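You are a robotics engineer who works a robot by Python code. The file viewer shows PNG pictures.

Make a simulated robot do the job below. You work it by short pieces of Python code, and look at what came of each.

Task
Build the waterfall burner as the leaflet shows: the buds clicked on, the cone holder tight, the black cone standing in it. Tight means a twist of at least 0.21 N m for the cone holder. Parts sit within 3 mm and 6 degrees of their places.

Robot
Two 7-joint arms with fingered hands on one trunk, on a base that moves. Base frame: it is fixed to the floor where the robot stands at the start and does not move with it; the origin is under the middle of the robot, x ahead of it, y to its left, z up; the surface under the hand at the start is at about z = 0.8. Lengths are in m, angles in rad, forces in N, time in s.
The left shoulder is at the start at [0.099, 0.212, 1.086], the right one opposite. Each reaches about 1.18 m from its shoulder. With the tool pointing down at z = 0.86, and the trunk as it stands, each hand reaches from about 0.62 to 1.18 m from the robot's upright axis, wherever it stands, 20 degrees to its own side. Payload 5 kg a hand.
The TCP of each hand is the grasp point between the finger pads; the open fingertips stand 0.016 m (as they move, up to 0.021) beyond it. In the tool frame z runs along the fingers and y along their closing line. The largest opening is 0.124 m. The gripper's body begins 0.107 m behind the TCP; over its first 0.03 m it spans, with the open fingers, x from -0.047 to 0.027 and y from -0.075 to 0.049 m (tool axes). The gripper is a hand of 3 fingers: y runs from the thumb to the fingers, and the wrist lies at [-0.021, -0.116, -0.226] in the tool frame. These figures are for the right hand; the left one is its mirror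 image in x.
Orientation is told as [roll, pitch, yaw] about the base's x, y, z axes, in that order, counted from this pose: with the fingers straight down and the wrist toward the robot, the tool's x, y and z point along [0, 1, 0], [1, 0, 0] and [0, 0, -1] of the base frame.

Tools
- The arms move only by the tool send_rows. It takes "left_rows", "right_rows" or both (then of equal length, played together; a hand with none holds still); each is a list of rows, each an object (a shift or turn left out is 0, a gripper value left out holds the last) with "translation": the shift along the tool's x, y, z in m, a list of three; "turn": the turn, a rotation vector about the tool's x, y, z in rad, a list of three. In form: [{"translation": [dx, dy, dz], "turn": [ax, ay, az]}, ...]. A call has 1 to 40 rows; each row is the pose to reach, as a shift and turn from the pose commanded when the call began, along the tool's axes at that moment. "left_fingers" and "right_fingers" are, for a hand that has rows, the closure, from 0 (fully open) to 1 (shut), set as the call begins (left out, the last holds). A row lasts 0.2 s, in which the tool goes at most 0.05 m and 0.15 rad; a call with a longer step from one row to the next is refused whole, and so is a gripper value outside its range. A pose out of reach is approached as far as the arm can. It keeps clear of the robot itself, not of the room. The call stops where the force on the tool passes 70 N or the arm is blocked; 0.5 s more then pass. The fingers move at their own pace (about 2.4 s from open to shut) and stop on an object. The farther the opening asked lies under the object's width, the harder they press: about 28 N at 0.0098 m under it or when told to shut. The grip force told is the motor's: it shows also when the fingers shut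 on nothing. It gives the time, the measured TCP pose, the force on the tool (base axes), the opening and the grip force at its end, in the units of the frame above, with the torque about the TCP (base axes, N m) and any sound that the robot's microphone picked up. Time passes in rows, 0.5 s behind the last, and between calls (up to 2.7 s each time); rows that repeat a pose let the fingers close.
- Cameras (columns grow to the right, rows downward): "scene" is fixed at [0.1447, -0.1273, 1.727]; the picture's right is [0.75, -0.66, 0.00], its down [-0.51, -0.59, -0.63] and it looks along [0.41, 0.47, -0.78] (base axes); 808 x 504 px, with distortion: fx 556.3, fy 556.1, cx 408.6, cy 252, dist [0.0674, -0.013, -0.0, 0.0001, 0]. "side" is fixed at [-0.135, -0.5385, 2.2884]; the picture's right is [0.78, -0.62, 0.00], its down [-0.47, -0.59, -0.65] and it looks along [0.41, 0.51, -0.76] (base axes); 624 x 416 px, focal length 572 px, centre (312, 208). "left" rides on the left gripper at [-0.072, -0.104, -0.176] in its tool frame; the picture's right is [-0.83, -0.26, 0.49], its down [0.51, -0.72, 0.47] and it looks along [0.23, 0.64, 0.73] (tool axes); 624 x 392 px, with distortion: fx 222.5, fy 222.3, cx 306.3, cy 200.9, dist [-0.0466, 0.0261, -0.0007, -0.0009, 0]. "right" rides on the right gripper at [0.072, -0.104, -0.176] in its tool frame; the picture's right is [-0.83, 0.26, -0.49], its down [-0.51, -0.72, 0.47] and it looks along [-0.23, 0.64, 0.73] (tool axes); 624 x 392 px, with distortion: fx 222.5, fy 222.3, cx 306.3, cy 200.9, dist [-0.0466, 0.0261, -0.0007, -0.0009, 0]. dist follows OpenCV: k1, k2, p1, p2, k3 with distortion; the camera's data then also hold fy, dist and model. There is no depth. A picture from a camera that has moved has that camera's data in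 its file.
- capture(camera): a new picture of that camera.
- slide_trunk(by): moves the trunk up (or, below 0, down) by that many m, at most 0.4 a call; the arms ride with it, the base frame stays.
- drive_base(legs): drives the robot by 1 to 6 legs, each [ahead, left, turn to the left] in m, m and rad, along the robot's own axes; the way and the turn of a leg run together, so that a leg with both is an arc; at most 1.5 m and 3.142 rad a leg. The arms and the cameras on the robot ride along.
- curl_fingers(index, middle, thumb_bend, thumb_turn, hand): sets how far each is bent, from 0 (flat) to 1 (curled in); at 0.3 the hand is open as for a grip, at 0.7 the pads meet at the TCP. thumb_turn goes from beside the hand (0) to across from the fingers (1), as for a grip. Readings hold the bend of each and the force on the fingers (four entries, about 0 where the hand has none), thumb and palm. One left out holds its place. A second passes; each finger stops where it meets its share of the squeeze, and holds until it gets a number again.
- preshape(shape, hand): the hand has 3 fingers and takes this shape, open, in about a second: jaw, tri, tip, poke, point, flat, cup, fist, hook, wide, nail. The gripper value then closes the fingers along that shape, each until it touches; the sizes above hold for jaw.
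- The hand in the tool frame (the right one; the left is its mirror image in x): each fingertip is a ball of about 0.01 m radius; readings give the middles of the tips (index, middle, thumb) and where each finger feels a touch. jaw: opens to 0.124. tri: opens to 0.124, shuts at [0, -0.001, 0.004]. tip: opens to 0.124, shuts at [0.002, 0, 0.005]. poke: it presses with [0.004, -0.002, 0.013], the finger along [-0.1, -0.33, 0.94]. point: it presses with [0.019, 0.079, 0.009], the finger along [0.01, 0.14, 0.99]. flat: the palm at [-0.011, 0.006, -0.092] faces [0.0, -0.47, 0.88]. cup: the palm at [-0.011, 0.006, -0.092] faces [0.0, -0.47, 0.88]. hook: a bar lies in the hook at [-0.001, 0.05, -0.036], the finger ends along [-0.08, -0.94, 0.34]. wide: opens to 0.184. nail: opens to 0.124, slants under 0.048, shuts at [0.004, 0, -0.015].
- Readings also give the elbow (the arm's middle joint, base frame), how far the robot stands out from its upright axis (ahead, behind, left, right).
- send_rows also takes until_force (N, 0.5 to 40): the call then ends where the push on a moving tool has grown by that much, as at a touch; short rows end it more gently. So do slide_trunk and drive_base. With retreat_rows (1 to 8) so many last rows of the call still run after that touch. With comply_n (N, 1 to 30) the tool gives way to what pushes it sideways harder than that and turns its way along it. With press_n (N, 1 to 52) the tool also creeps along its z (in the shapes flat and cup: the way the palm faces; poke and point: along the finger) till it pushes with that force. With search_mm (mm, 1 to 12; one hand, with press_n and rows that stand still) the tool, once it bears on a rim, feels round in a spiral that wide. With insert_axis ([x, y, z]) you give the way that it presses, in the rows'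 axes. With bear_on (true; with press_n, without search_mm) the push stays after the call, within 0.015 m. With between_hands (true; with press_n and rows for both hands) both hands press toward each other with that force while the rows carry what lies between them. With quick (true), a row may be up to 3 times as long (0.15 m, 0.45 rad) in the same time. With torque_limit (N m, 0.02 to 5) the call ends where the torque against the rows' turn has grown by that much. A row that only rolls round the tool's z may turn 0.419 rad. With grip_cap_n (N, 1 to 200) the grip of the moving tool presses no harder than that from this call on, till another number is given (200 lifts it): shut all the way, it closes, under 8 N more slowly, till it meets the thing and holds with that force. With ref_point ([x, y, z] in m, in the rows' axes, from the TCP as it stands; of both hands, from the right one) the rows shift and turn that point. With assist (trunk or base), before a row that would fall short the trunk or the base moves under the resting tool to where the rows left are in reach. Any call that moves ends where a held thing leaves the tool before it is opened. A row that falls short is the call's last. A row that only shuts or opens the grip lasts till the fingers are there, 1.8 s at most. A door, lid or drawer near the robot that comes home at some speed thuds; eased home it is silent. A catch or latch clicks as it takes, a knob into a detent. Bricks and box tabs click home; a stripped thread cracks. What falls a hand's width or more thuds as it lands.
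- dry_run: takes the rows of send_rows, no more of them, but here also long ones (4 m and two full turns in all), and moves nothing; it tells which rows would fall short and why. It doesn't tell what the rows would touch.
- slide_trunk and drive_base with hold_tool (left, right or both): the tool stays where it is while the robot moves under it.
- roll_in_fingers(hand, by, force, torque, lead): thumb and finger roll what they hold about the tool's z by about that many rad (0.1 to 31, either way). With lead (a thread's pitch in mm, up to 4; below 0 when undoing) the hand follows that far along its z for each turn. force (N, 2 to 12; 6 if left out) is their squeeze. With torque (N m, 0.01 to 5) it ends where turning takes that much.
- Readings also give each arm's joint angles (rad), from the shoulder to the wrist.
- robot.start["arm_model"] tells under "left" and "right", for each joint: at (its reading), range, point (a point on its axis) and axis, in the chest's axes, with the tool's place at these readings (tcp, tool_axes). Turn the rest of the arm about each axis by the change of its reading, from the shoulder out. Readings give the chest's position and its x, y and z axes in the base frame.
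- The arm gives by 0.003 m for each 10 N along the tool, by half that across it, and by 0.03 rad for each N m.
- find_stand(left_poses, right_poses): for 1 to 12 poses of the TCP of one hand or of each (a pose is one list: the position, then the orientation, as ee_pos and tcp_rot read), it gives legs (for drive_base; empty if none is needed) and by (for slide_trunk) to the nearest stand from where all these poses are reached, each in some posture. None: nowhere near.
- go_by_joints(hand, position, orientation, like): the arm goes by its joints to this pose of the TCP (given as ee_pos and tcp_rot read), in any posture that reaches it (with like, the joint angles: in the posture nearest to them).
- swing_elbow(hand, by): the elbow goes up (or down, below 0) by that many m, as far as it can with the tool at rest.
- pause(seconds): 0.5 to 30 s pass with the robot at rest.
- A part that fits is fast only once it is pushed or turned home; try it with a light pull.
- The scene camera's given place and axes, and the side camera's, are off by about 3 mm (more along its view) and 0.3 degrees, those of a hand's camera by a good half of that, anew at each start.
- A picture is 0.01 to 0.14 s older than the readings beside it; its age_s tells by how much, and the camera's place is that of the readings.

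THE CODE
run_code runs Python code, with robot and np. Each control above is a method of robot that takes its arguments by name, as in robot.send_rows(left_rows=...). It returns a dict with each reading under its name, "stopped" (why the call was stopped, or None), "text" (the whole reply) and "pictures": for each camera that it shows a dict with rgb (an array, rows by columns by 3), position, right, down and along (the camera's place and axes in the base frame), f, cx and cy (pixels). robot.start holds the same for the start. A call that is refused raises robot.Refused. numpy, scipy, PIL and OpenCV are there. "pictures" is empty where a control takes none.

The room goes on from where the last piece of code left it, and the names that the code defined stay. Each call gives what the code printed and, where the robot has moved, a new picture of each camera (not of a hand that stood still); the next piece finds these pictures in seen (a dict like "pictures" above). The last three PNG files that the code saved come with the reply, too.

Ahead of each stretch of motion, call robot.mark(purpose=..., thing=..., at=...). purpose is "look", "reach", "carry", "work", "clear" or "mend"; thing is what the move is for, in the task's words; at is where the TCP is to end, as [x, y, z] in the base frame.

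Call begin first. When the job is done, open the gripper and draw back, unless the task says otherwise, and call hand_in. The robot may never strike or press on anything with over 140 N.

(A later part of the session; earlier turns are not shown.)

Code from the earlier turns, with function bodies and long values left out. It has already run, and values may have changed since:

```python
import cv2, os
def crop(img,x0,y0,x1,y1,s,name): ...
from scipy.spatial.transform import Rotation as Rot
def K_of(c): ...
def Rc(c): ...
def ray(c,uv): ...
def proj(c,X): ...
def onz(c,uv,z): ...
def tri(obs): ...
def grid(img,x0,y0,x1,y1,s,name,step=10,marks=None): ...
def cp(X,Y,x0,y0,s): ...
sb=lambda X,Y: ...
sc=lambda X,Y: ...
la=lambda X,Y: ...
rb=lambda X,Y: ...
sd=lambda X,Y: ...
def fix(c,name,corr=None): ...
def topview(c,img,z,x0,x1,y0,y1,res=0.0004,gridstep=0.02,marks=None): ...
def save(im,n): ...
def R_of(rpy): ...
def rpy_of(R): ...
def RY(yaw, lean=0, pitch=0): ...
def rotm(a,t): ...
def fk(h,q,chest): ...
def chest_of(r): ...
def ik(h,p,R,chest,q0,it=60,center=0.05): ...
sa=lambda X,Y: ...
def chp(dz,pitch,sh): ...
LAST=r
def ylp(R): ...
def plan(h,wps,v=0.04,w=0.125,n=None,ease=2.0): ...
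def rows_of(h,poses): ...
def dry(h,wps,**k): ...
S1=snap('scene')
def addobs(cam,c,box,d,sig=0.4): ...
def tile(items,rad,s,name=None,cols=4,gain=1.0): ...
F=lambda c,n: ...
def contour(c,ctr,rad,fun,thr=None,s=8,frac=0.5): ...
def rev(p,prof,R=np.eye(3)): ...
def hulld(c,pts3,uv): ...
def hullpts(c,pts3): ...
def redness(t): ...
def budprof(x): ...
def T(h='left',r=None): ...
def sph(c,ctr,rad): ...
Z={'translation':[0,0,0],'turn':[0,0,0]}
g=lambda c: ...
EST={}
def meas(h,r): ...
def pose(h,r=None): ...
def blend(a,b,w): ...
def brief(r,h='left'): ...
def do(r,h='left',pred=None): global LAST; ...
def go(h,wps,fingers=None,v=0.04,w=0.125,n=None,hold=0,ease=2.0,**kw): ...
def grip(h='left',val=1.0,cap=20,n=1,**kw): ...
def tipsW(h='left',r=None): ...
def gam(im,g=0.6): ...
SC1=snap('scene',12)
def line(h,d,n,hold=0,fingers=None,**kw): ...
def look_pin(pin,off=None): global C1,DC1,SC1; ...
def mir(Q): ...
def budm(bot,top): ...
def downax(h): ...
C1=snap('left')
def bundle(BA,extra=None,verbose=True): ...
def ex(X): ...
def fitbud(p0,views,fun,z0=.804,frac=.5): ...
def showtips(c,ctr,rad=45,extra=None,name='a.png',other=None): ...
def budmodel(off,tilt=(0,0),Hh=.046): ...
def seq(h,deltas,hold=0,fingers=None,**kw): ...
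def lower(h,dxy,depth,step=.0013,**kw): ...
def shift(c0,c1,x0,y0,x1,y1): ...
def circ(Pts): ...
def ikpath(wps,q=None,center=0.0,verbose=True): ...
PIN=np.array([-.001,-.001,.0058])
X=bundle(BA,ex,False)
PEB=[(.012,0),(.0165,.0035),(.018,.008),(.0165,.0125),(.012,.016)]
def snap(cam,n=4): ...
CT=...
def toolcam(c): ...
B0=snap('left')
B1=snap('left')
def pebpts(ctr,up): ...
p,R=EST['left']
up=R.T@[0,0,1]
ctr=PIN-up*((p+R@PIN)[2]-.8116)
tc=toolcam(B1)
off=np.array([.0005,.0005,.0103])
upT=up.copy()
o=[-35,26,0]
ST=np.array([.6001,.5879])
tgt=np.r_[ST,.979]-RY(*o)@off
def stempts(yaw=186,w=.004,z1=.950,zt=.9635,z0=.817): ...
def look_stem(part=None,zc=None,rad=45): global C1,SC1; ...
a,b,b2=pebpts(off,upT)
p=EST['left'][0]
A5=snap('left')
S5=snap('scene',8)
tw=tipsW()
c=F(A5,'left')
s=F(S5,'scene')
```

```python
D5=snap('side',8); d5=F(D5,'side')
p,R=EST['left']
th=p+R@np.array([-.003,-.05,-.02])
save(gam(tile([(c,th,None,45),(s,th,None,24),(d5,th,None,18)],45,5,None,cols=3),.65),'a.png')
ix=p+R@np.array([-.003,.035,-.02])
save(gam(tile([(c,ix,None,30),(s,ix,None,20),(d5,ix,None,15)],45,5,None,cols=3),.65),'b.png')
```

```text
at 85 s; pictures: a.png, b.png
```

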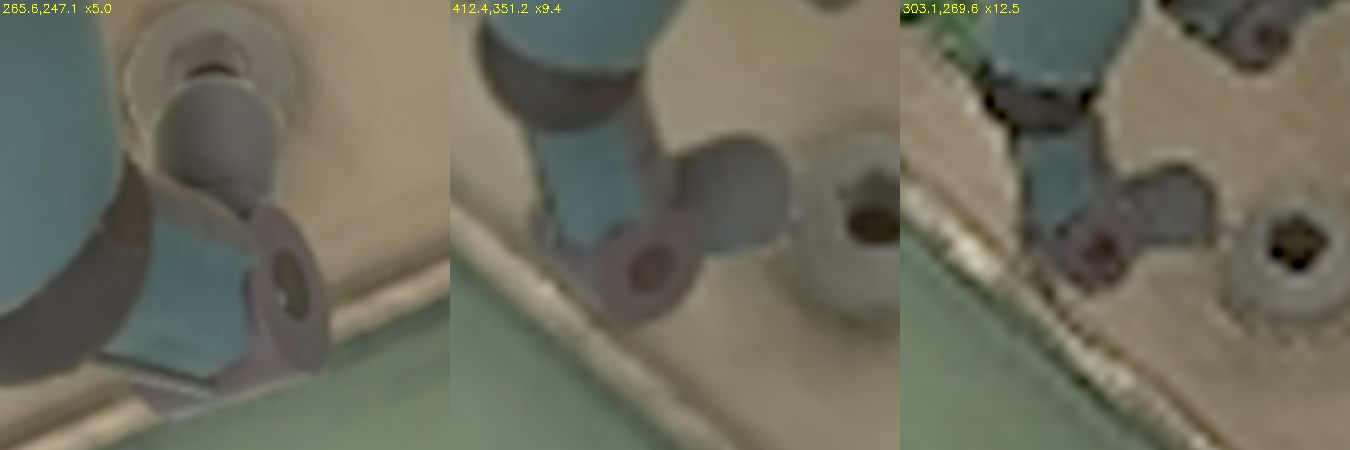

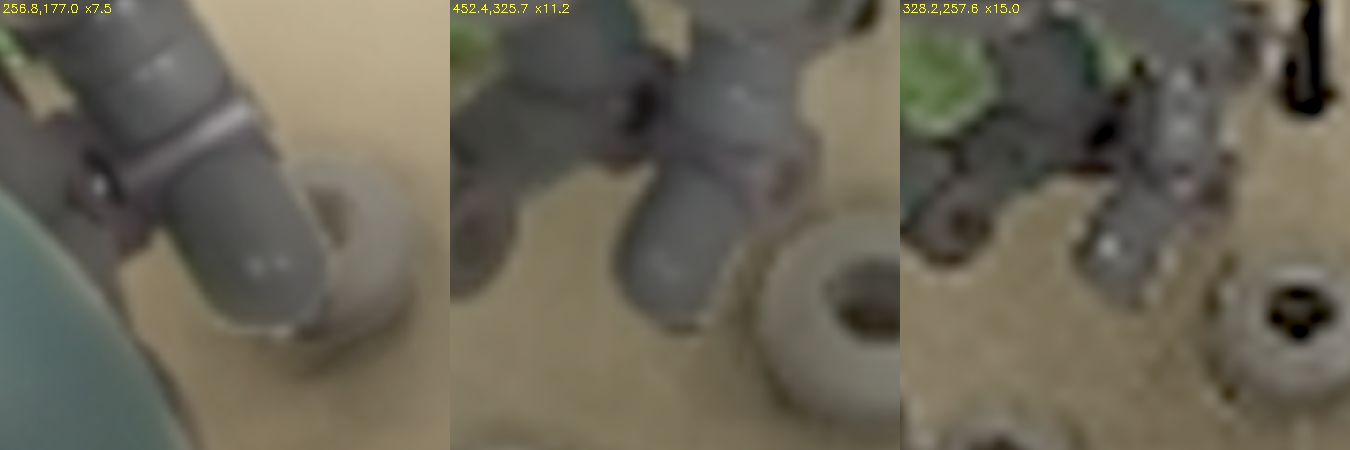

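```python
def tl(X_,Y_,x0,y0,s_,col=0,w=450): return (x0+(X_-col*w)/s_,y0+Y_/s_)
for nm,ob in [('thumb DIP',[(c,tl(291,285,265.6,247.1,5)),(s,tl(650,268,412.4,351.2,9.375,1)),(d5,tl(1103,248,303.1,269.6,12.5,2))]),
              ('index nail',[(c,tl(272,333,256.8,177,7.5)),(s,tl(675,326,452.4,325.7,11.25,1))])]:
    Xw,res=tri(ob); print(nm,R.T@(Xw-p),res)
print('index DIP', R.T@(onz(s,tl(788,180,452.4,325.7,11.25,1),0.878)-p), R.T@(onz(s,tl(788,180,452.4,325.7,11.25,1),0.884)-p))
for z in (.872,.878,.884): print('mid DIP',z,R.T@(onz(s,(413.3+(958-660)/7.333,314.7+238/7.333),z)-p))
save(topview(s,S5['rgb'],0.815,0.42,0.78,-0.10,0.40),'a.png')
```

```text
thumb DIP [-0.0129 -0.0625 -0.0258] [array([-0.09, -1.34]), array([-0.12,  0.09]), array([-0.18,  0.09])]
index nail [0.0059 0.0353 0.0056] [array([0.31, 0.29]), array([ 0.04, -0.26])]
index DIP [-0.0156  0.0489 -0.0251] [-0.02    0.046  -0.0297]
mid DIP 0.872 [ 0.0108  0.007  -0.0314]
mid DIP 0.878 [ 0.0062  0.0044 -0.0358]
mid DIP 0.884 [ 0.0017  0.0018 -0.0403]
at 85 s; pictures: a.png
```

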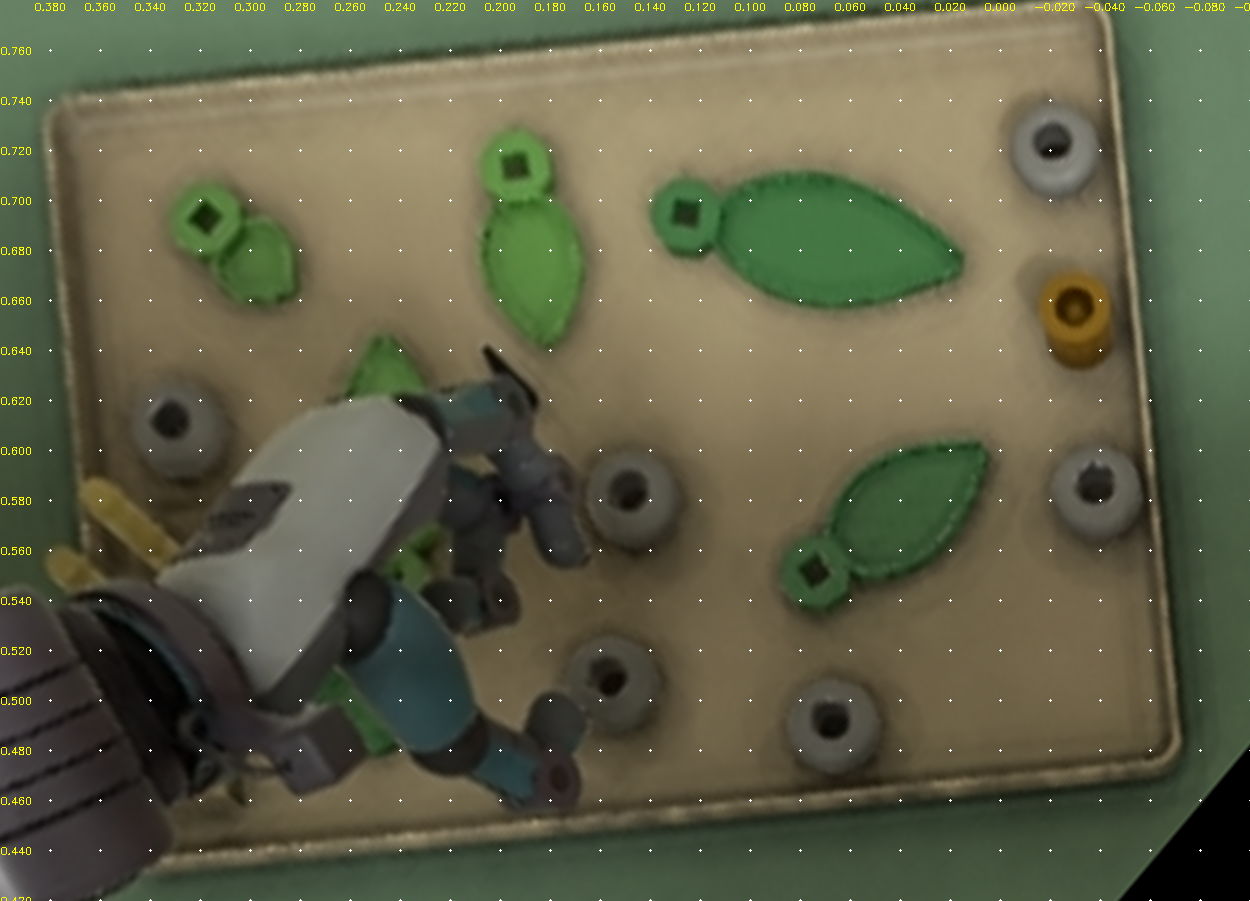

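```python
NP=np.array([-.003,-.0007,-.012])   # nail pinch point (tool)
o=[-60,26,0]
pb=np.array([.5078,.1550])
tgt=np.r_[pb,.835]-RY(*o)@NP
r=go('left',[(tgt+[0,0,.012],[-45,26]),(tgt,o)],hold=1)
A5=snap('left'); c=F(A5,'left')
PEB=[(.0115,0),(.016,.003),(.0175,.0075),(.016,.012),(.0115,.015)]
ZT=.8037
def pebover(c,xy,z0=ZT): 
    return np.vstack([hullpts(c,rev(np.r_[xy,z0],PEB)),rev(np.r_[xy,z0+.015],[(.0075,0)])[::2]])
showtips(c,np.r_[pb,.82],rad=55,extra=pebover(c,pb))
```

```text
t 88.1 stopped: None | left [0.5038 0.1537 0.8247] [-60.1   26.13  -0.13] F [0.4, -0.1, 0.0] T [-0.02, -0.01, -0.02] w 0.0481 g 0.0
   tips [[-0.0028, 0.0328, -0.0149], [0.0125, -0.0046, -0.0565], [-0.0034, -0.0342, -0.0164]] ff [0.0, 0.0, 0.1, 0.0, 0.1, 0.0] bend [0.65, 0.93, 0.45, 1.0] q [1.29, 1.026, -1.613, 1.819, 1.937, -0.684, -0.51] elb [0.2699, 0.6016, 1.2025]
at 88 s; pictures: scene, left, side, a.png
```

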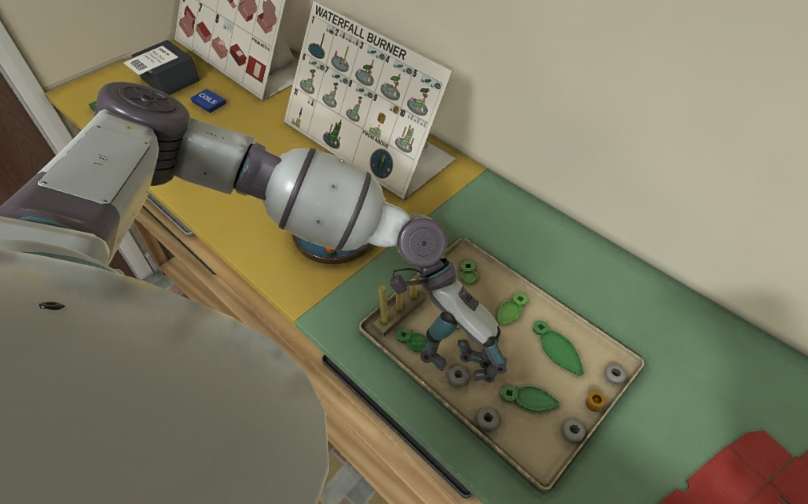

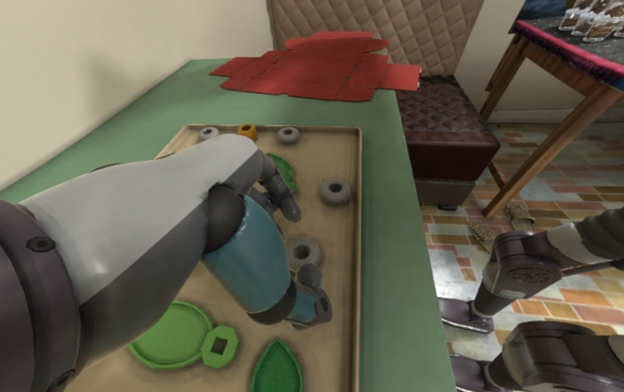

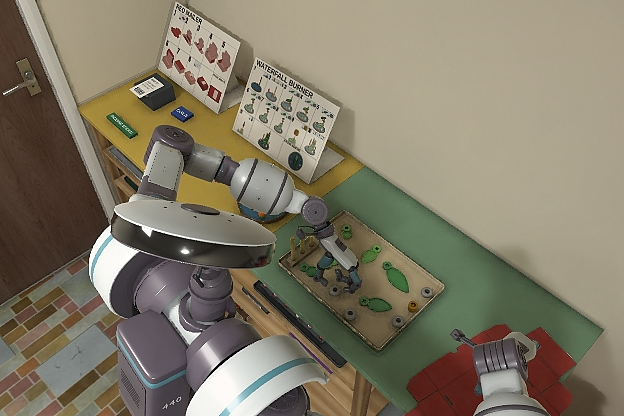

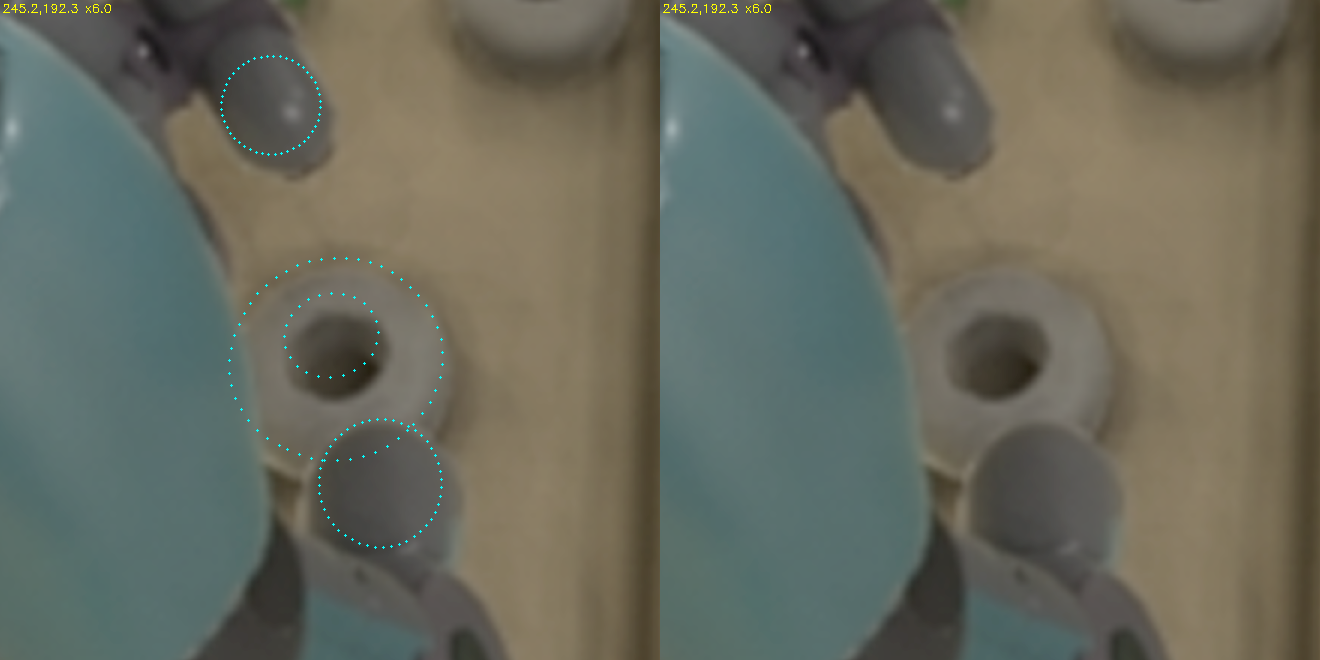

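```python
def estcam(c):
    p,R=c['est']; t=toolcam(c); d=dict(t); d['position']=p+R@t['position']
    for k in('right','down','along'): d[k]=R@t[k]
    return d
uv=(245.2+338/6,192.3+355/6)
print(onz(F(A5,'left'),uv,ZT+.0145),onz(estcam(A5),uv,ZT+.0145), np.mean(CT,0),np.std(CT,0))
S5=snap('scene',8); s=F(S5,'scene')
tw=tipsW()
tile([(s,np.r_[pb,.815],np.vstack([pebover(s,pb)]+[sph(s,t,.009) for t in tw[[0,2]]]),30),(F(S1,'scene'),np.r_[pb,.815],pebover(s,X['P3'][:2]),30)],30,11,'a.png',gain=1.3);
```

```text
[0.5058 0.158  0.8182] [0.5059 0.157  0.8182] [-0.0723 -0.1043 -0.1757  0.5546  0.8527  2.516 ] [0.0007 0.0011 0.0008 0.0019 0.0017 0.0009]
at 88 s; pictures: a.png
```

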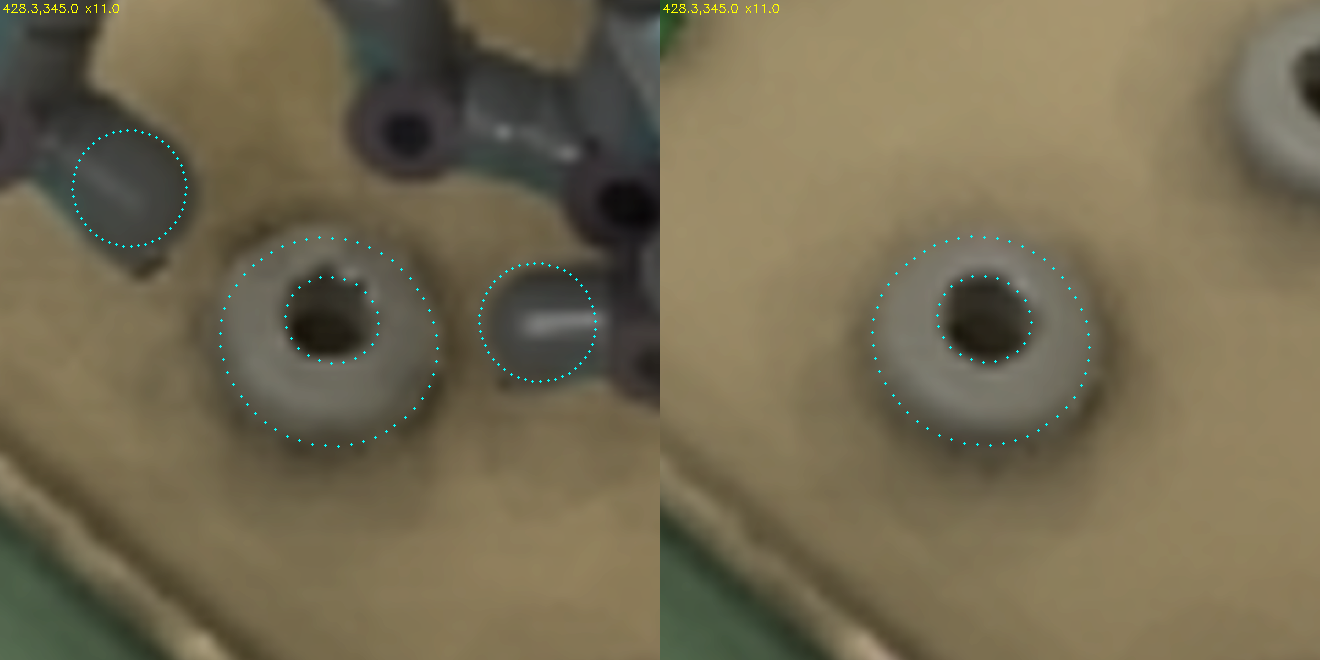

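```python
p,R=EST['left']
def onplane(cam,uv,xt):
    o_=R.T@(cam['position']-p); v=R.T@ray(cam,uv); return o_+v*(xt-o_[0])/v[0]
tt=lambda X_,Y_:(428.3+X_/11,345+Y_/11)
print('thumb nail',onplane(s,tt(148,274),-.0034),'index nail',onplane(s,tt(503,383),-.003),'mid DIP',onplane(s,tt(406,132),.005),'mid PIP',onplane(s,tt(625,202),.006),'idx DIP',onplane(s,tt(648,365),-.014))
# side view of the hand in the plane x=const (tool)
def sideview(cam,img,xt,res=.00025,y0=-.13,y1=.10,z0=-.15,z1=.02):
    ys=np.arange(y0,y1,res);zs=np.arange(z0,z1,res);ZZ,YY=np.meshgrid(zs,ys,indexing='ij')
    Q=np.c_[np.full(ZZ.size,xt),YY.ravel(),ZZ.ravel()]@R.T+p
    uv=proj(cam,Q).astype(np.float32)
    im=gam(cv2.remap(img,uv[:,0].reshape(ZZ.shape),uv[:,1].reshape(ZZ.shape),cv2.INTER_CUBIC),.65).copy()
    for y in np.arange(y0,y1,.01):
        cv2.putText(im,'%d'%round(y*1000),(int((y-y0)/res)-8,10),0,.3,(255,255,0),1)
        for z in np.arange(z0,z1,.01): cv2.circle(im,(int(round((y-y0)/res)),int(round((z-z0)/res))),1,(255,255,0),-1)
    for z in np.arange(z0,z1,.01): cv2.putText(im,'%d'%round(z*1000),(0,int((z-z0)/res)+4),0,.3,(255,255,0),1)
    return im
print(R.T@ray(s,proj(s,p)))
save(sideview(s,S5['rgb'],-.003,res=.0002),'a.png')
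```

```text
thumb nail [-0.0034 -0.0283 -0.0015] index nail [-0.003   0.03   -0.0019] mid DIP [ 0.005   0.0058 -0.0365] mid PIP [ 0.006   0.0412 -0.0354] idx DIP [-0.014   0.0512 -0.0219]
[ 0.7948 -0.0641  0.6035]
at 88 s; pictures: a.png
```

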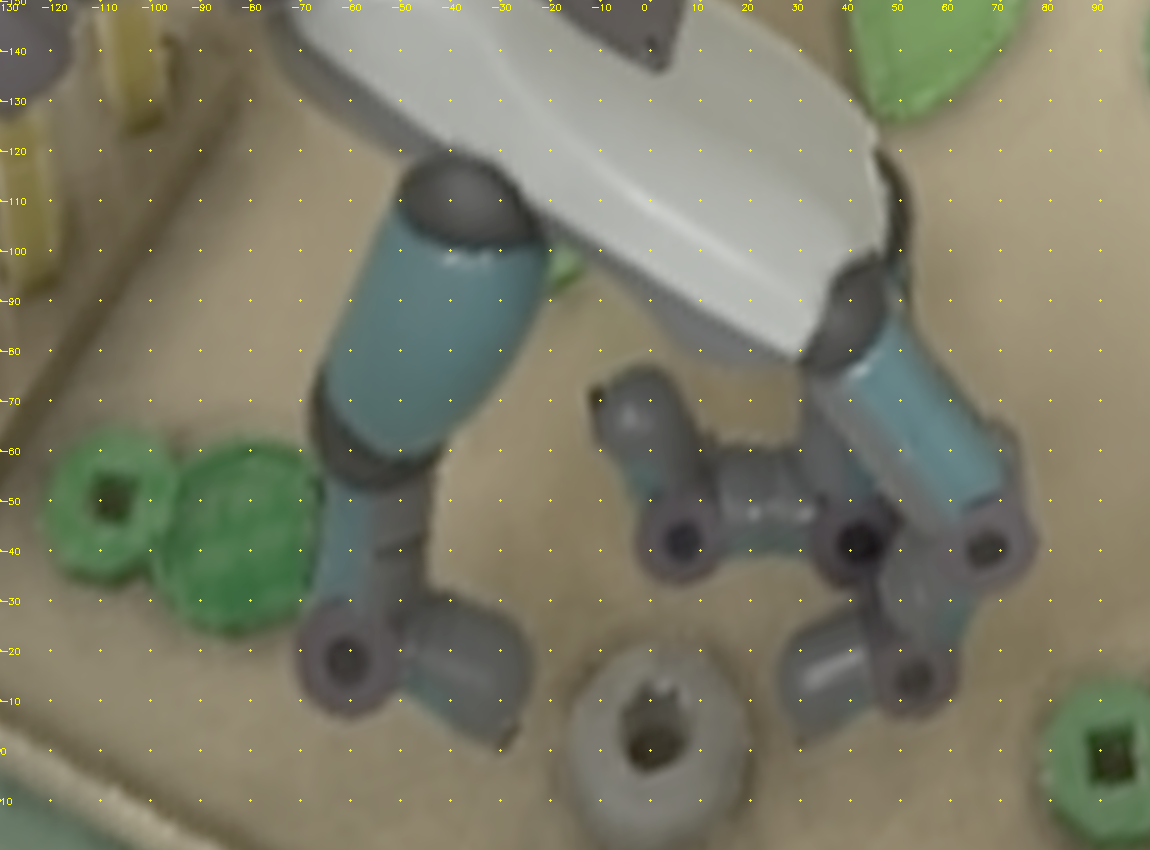

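```python
pb=np.array([.5064,.1568])
tgt=np.r_[pb,.819]-RY(*o)@NP
d=tgt-EST['left'][0]; print(d)
r=seq('left',[[d[0],d[1],d[2]*k] for k in (.2,.5,.8,1)]+[[d[0],d[1],d[2]-.0017*k] for k in range(1,10)],until_force=3)
B0=snap('left')
p,R=EST['left']
print('touch world',[None if t is None else p+R@np.array(t) for t in r.get('left_touch',[])], tipsW())
r=do(robot.send_rows(left_rows=[Z]*5,left_fingers=1.0,grip_cap_n=6,press_n=3,insert_axis=downax('left')))
B1=snap('left'); S5=snap('scene',8); s=F(S5,'scene')
p,R=EST['left']
print('touch world',[None if t is None else p+R@np.array(t) for t in r.get('left_touch',[])], tipsW())
save(gam(tile([(B0,(300,245)),(B1,(300,245))],45,7,None),.7),'a.png')
save(sideview(s,S5['rgb'],-.003,res=.00012,y0=-.075,y1=.075,z0=-.06,z1=.02),'b.png')
```

```text
[ 0.0007  0.0012 -0.0178]
t 90.5 stopped: stopped in row 9 (left hand): the force on the tool changed by as much as was asked; the commanded pose now lies on the row's line, as far along as the tool got | left [0.5061 0.1538 0.8004] [-60.02  26.07  -0.06] F [-1.5, 0.0, 1.2] T [-0.02, -0.03, 0.03] w 0.0477 g 0.0
   tips [[-0.0028, 0.0328, -0.0149], [0.0125, -0.0046, -0.0565], [-0.0034, -0.0342, -0.0164]] ff [1.2, 0.0, 0.0, 0.1, 0.1, 0.0] bend [0.64, 0.93, 0.45, 1.0] q [1.253, 1.007, -1.604, 1.78, 1.943, -0.674, -0.546] elb [0.2691, 0.5978, 1.1911]
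   >> left_touch: [[0.0033, 0.027, -0.0067], -, -]
   >> stopped in row 9 (left hand): the force on the tool changed by as much as was asked; the commanded pose now lies on the row's line, as far along as the tool got
touch world [array([0.5247, 0.1334, 0.805 ]), None, None] [[0.526  0.1274 0.815 ]
 [0.535  0.1759 0.8457]
 [0.4926 0.1855 0.8166]]
t 92.6 stopped: None | left [0.507  0.1555 0.7998] [-59.96  26.07   0.06] F [-1.3, 1.3, 3.2] T [0.05, 0.01, 0.0] w 0.0284 g 6.3
   tips [[-0.0038, 0.0233, -0.0144], [0.0121, -0.0041, -0.0702], [-0.0036, -0.0263, -0.0169]] ff [7.5, 0.0, 0.1, 0.0, 8.7, 0.0] bend [0.71, 1.0, 0.5, 1.0] q [1.251, 1.007, -1.604, 1.778, 1.943, -0.674, -0.546] elb [0.2691, 0.5978, 1.1911]
   >> left_mean force: [-0.01, 0.35, 3.01]
   >> left_touch: [[-0.0043, 0.0165, -0.0134], -, [-0.0013, -0.0193, -0.0141]]
touch world [array([0.517 , 0.1422, 0.8137]), None, array([0.5017, 0.1747, 0.8131])] [[0.5212 0.1368 0.8144]
 [0.5411 0.1799 0.8575]
 [0.4975 0.1804 0.8166]]
at 93 s; pictures: scene, left, side, a.png, b.png
```

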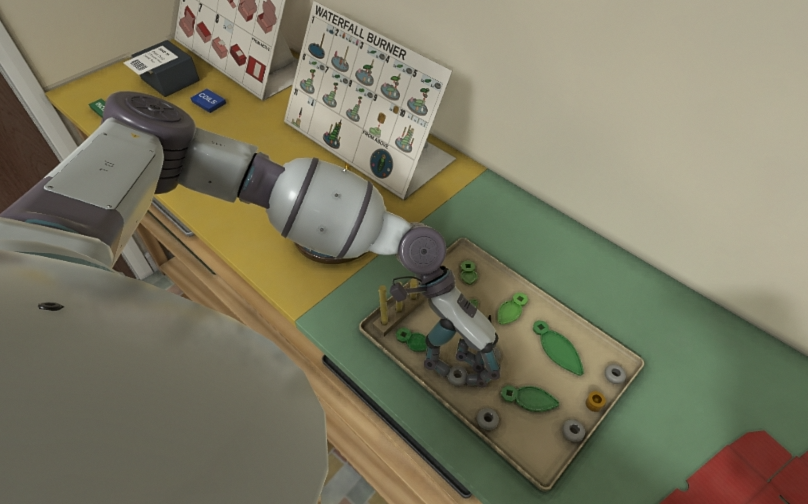

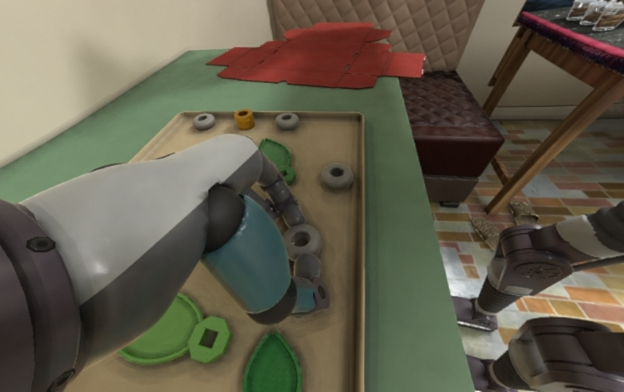

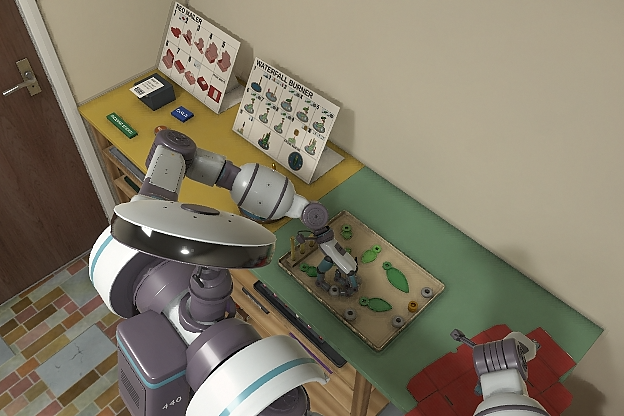

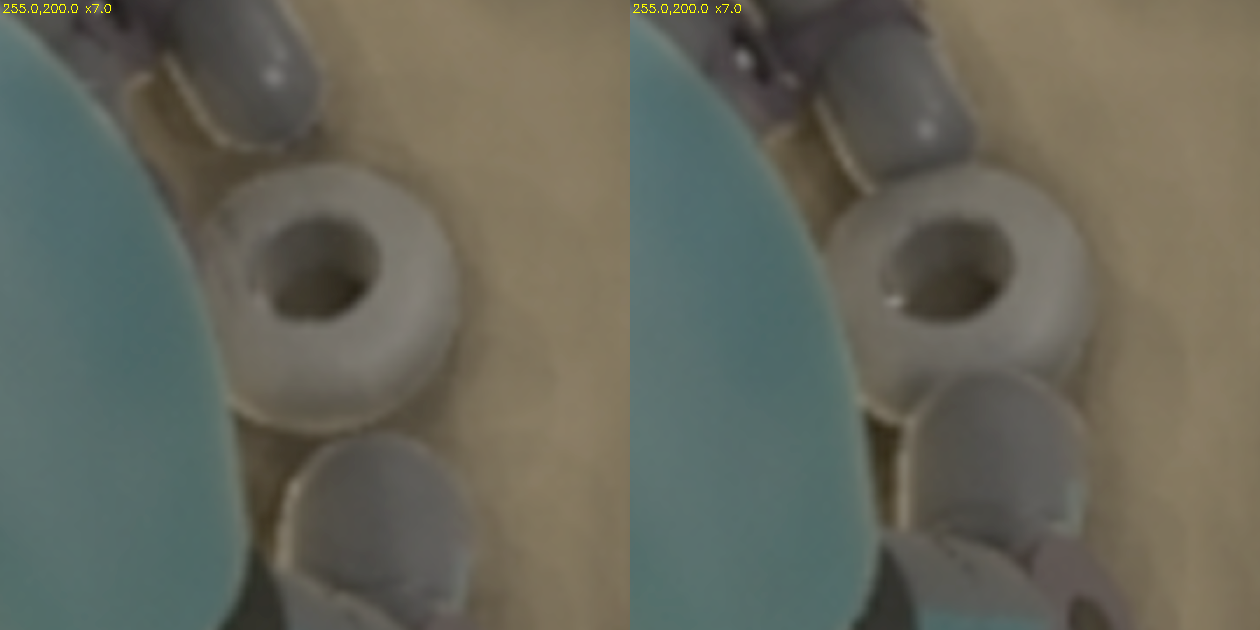

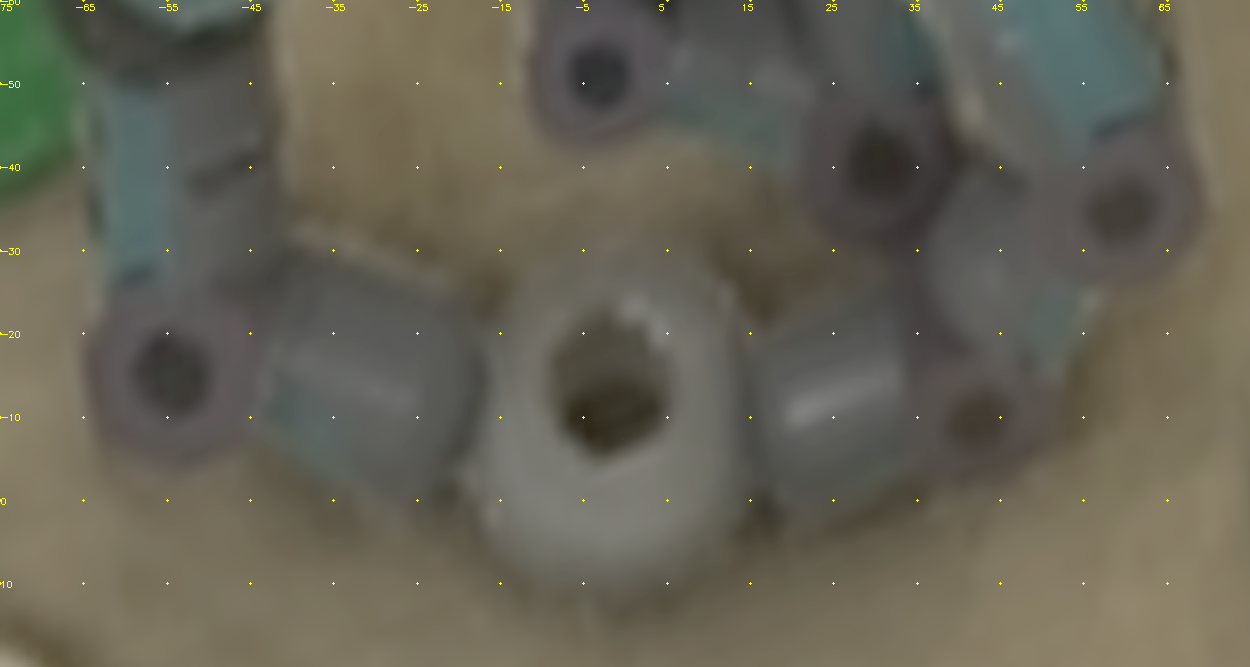

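```python
robot.mark(purpose='carry',thing='pebble 1',at=[0.597,0.584,0.815])
upT=R.T@np.array([0,0,1.])
uv=(255+(948-630)/7,200+268/7)
ptop=onz(estcam(B1),uv,ZT+.0148); off=R.T@(ptop-[0,0,.0073]-p); print('off',off,ptop)
r=seq('left',[[0,0,z] for z in (.004,.01,.018,.026,.034)])
B2=snap('left')
save(gam(tile([(B1,(300,245)),(B2,(300,245))],45,7,None),.7),'a.png')
```

```text
off [-0.003  -0.0028 -0.0112] [0.5075 0.159  0.8185]
t 94.1 stopped: None | left [0.5054 0.1545 0.8314] [-59.96  26.07   0.06] F [0.3, -0.9, -0.3] T [-0.01, -0.03, 0.0] w 0.0295 g 3.4
   tips [[-0.0038, 0.0233, -0.0144], [0.0115, -0.0035, -0.065], [-0.0026, -0.0275, -0.018]] ff [3.8, 0.0, 0.0, 0.1, 3.8, 0.0] bend [0.71, 0.97, 0.5, 1.0] q [1.283, 1.037, -1.587, 1.833, 1.923, -0.7, -0.492] elb [0.2657, 0.6052, 1.2004]
   >> left_touch: [[-0.0044, 0.0165, -0.0144], -, [-0.0011, -0.018, -0.0153]]
at 94 s; pictures: scene, left, side, a.png
```

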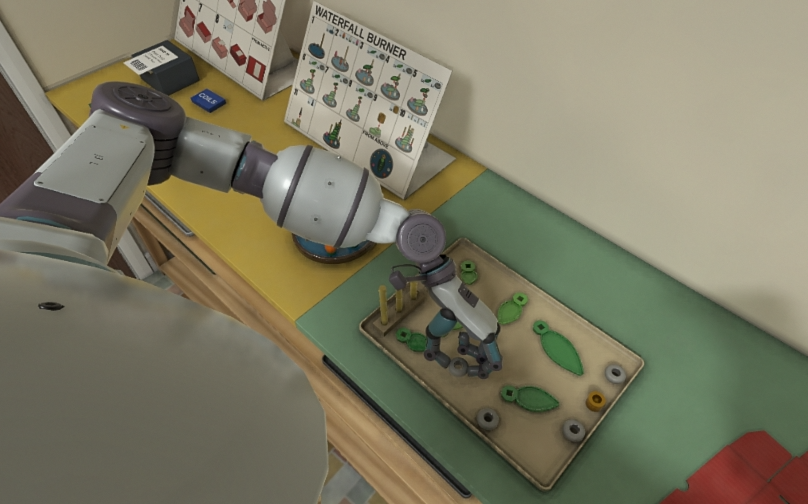

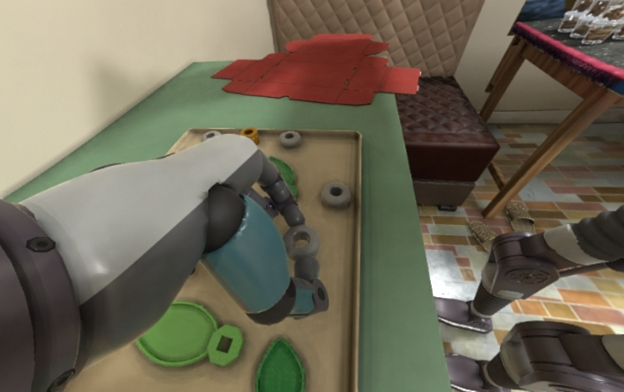

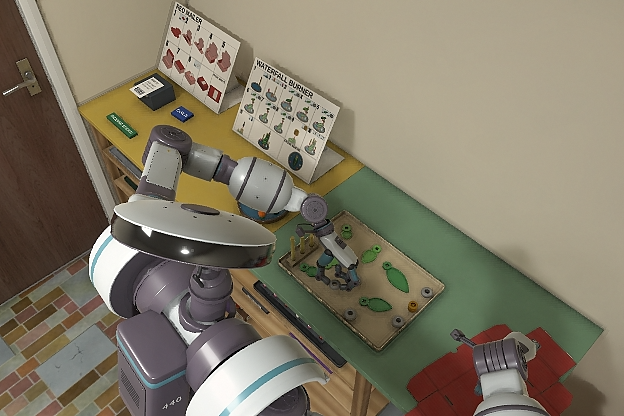

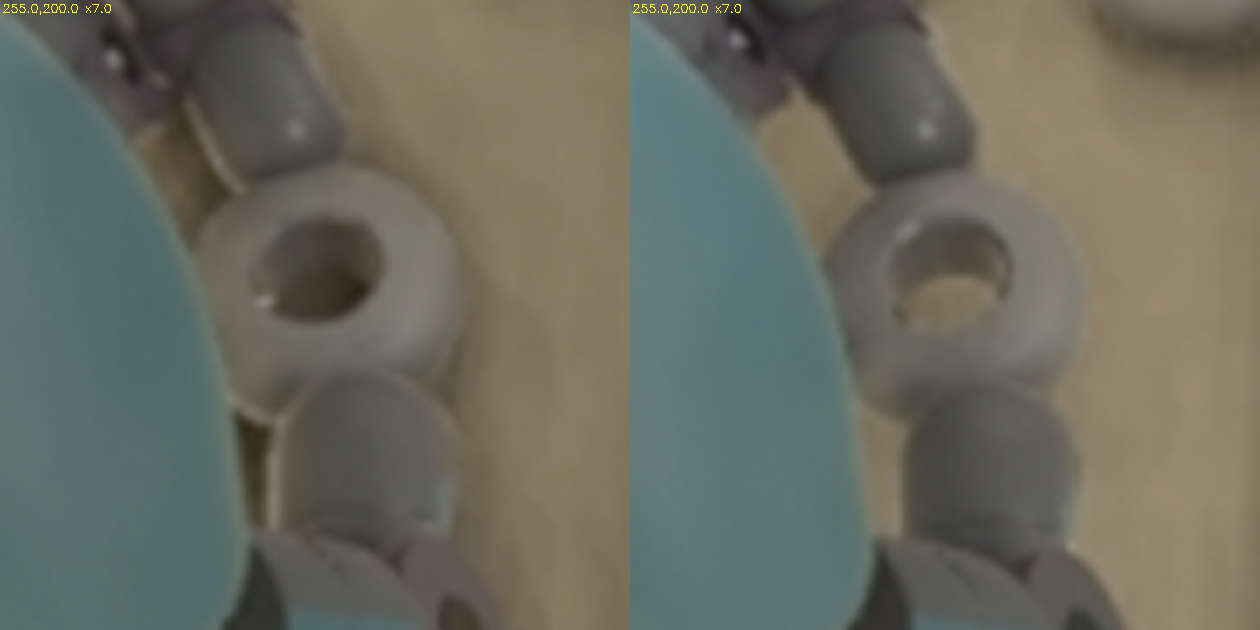

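```python
off=np.array([-.003,-.0025,-.0118])
o=[-25,26,0]
tgt=np.r_[ST,.979]-RY(*o)@off
p=EST['left'][0]
r=go('left',[(p+[.003,.004,.05],[-58,26]),([.535,.23,.965],[-50,26]),([.575,.42,.99],[-36,26]),([tgt[0]-.002,tgt[1]-.025,.985],[-26,26]),(tgt,o)],v=0.036,hold=1)
def pebpart(off,upT):
    Rr=Rot.align_vectors([upT],[[0,0,1]])[0].as_matrix()
    return np.vstack([rev(off,[(.0075,.0073)],Rr)[::2],rev(off,[(.0175,0)],Rr)[::2]])
look_stem(pebpart(off,upT))
```

```text
t 98.0 stopped: None | left [0.6013 0.5855 0.9674] [-25.32  25.95  -0.25] F [-0.5, 0.7, -0.1] T [0.02, 0.02, -0.01] w 0.0283 g 3.1
   tips [[-0.0038, 0.0233, -0.0144], [0.0121, -0.0042, -0.0632], [-0.0031, -0.0274, -0.0155]] ff [3.3, 0.1, 0.1, 0.0, 3.3, 0.0] bend [0.71, 0.97, 0.5, 1.0] q [1.381, 1.421, -1.443, 1.361, 2.388, -0.965, -0.738] elb [0.1323, 0.6777, 1.2977]
   >> left_touch: [[-0.0054, 0.0168, -0.014], -, [-0.0017, -0.0177, -0.0155]]
part centre - stem [-0.      0.0005  0.9792]
at 98 s; pictures: scene, left, side, a.png
```

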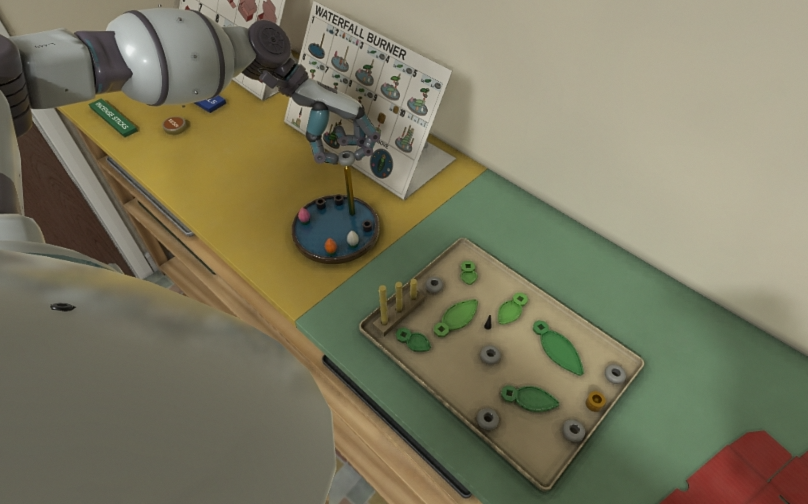

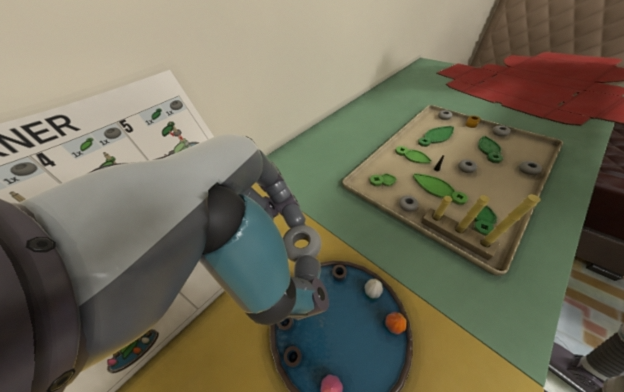

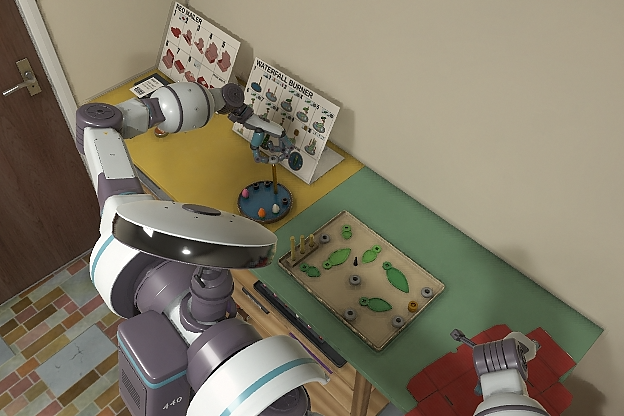

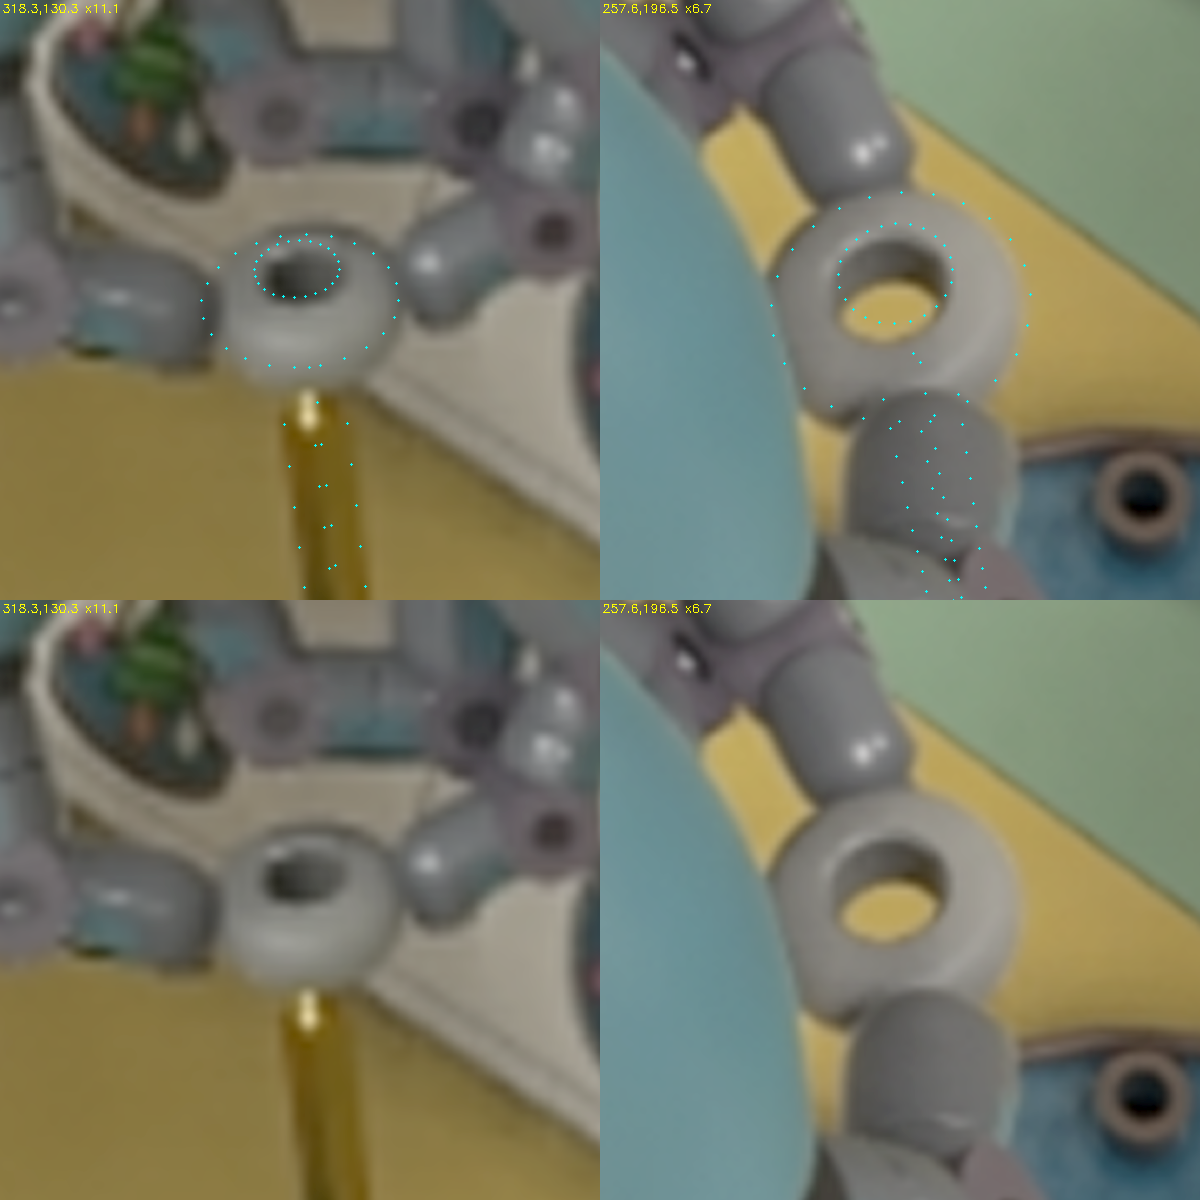

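```python
ob=[(F(SC1,'scene'),(318.3+306/11.11,130.3+274/11.11)),(F(C1,'left'),(257.6+291/6.667,196.5+288/6.667))]
Xh,res=tri(ob); print(Xh,res,Xh[:2]-ST)
ob[1]=(estcam(C1),ob[1][1]); Xh2,res=tri(ob); print(Xh2,res,Xh2[:2]-ST)
```

```text
[0.6015 0.589  0.9829] [array([-0.36,  0.36]), array([-0.62, -0.95])] [0.0014 0.0011]
[0.6005 0.5879 0.9839] [array([-0.47,  0.48]), array([-0.82, -1.26])] [0.0004 0.    ]
at 98 s; pictures: none, as the robot has not moved
```

```python
def thread(dxy,total,f=2.5,first=.018,last=.016,**kw):
    z0=EST['left'][0][2]
    zs=list(np.linspace(0,first,7)[1:]) if total>first+last else []
    a=zs[-1] if zs else 0
    mid=total-last-a
    if mid>0:
        n=int(np.ceil(mid/.005)); zs+=list(a+np.linspace(0,mid,n+1)[1:])
    a=zs[-1] if zs else 0
    n=min(40-len(zs),int(np.ceil((total-a)/.002))); zs+=list(a+np.linspace(0,total-a,n+1)[1:])
    r=seq('left',[[dxy[0],dxy[1],-z] for z in zs],until_force=f,**kw)
    print('down',round(z0-EST['left'][0][2],4),'of',total); return r
r=thread((-.0012,0),.158)
look_stem(pebpart(off,upT),rad=70)
```

```text
t 106.5 stopped: stopped in row 39 (left hand): the force on the tool changed by as much as was asked; the commanded pose now lies on the row's line, as far along as the tool got | left [0.6003 0.5853 0.8113] [-24.89  26.01  -0.32] F [1.0, 1.4, 0.1] T [-0.04, -0.01, 0.01] w 0.0292 g 3.8
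   tips [[-0.0038, 0.0233, -0.0144], [0.0125, -0.0041, -0.0642], [-0.0045, -0.0264, -0.0167]] ff [3.9, 0.0, 0.0, 0.0, 3.5, 0.0] bend [0.71, 0.97, 0.5, 1.0] q [1.15, 1.26, -1.443, 1.148, 2.557, -0.862, -1.007] elb [0.1742, 0.6566, 1.2371]
   >> left_touch: [[-0.0038, 0.0155, -0.0141], -, [-0.0021, -0.0178, -0.0153]]
   >> stopped in row 39 (left hand): the force on the tool changed by as much as was asked; the commanded pose now lies on the row's line, as far along as the tool got
down 0.1559 of 0.158
part centre - stem [-0.0011  0.0007  0.8232]
at 106 s; pictures: scene, left, side, a.png
```

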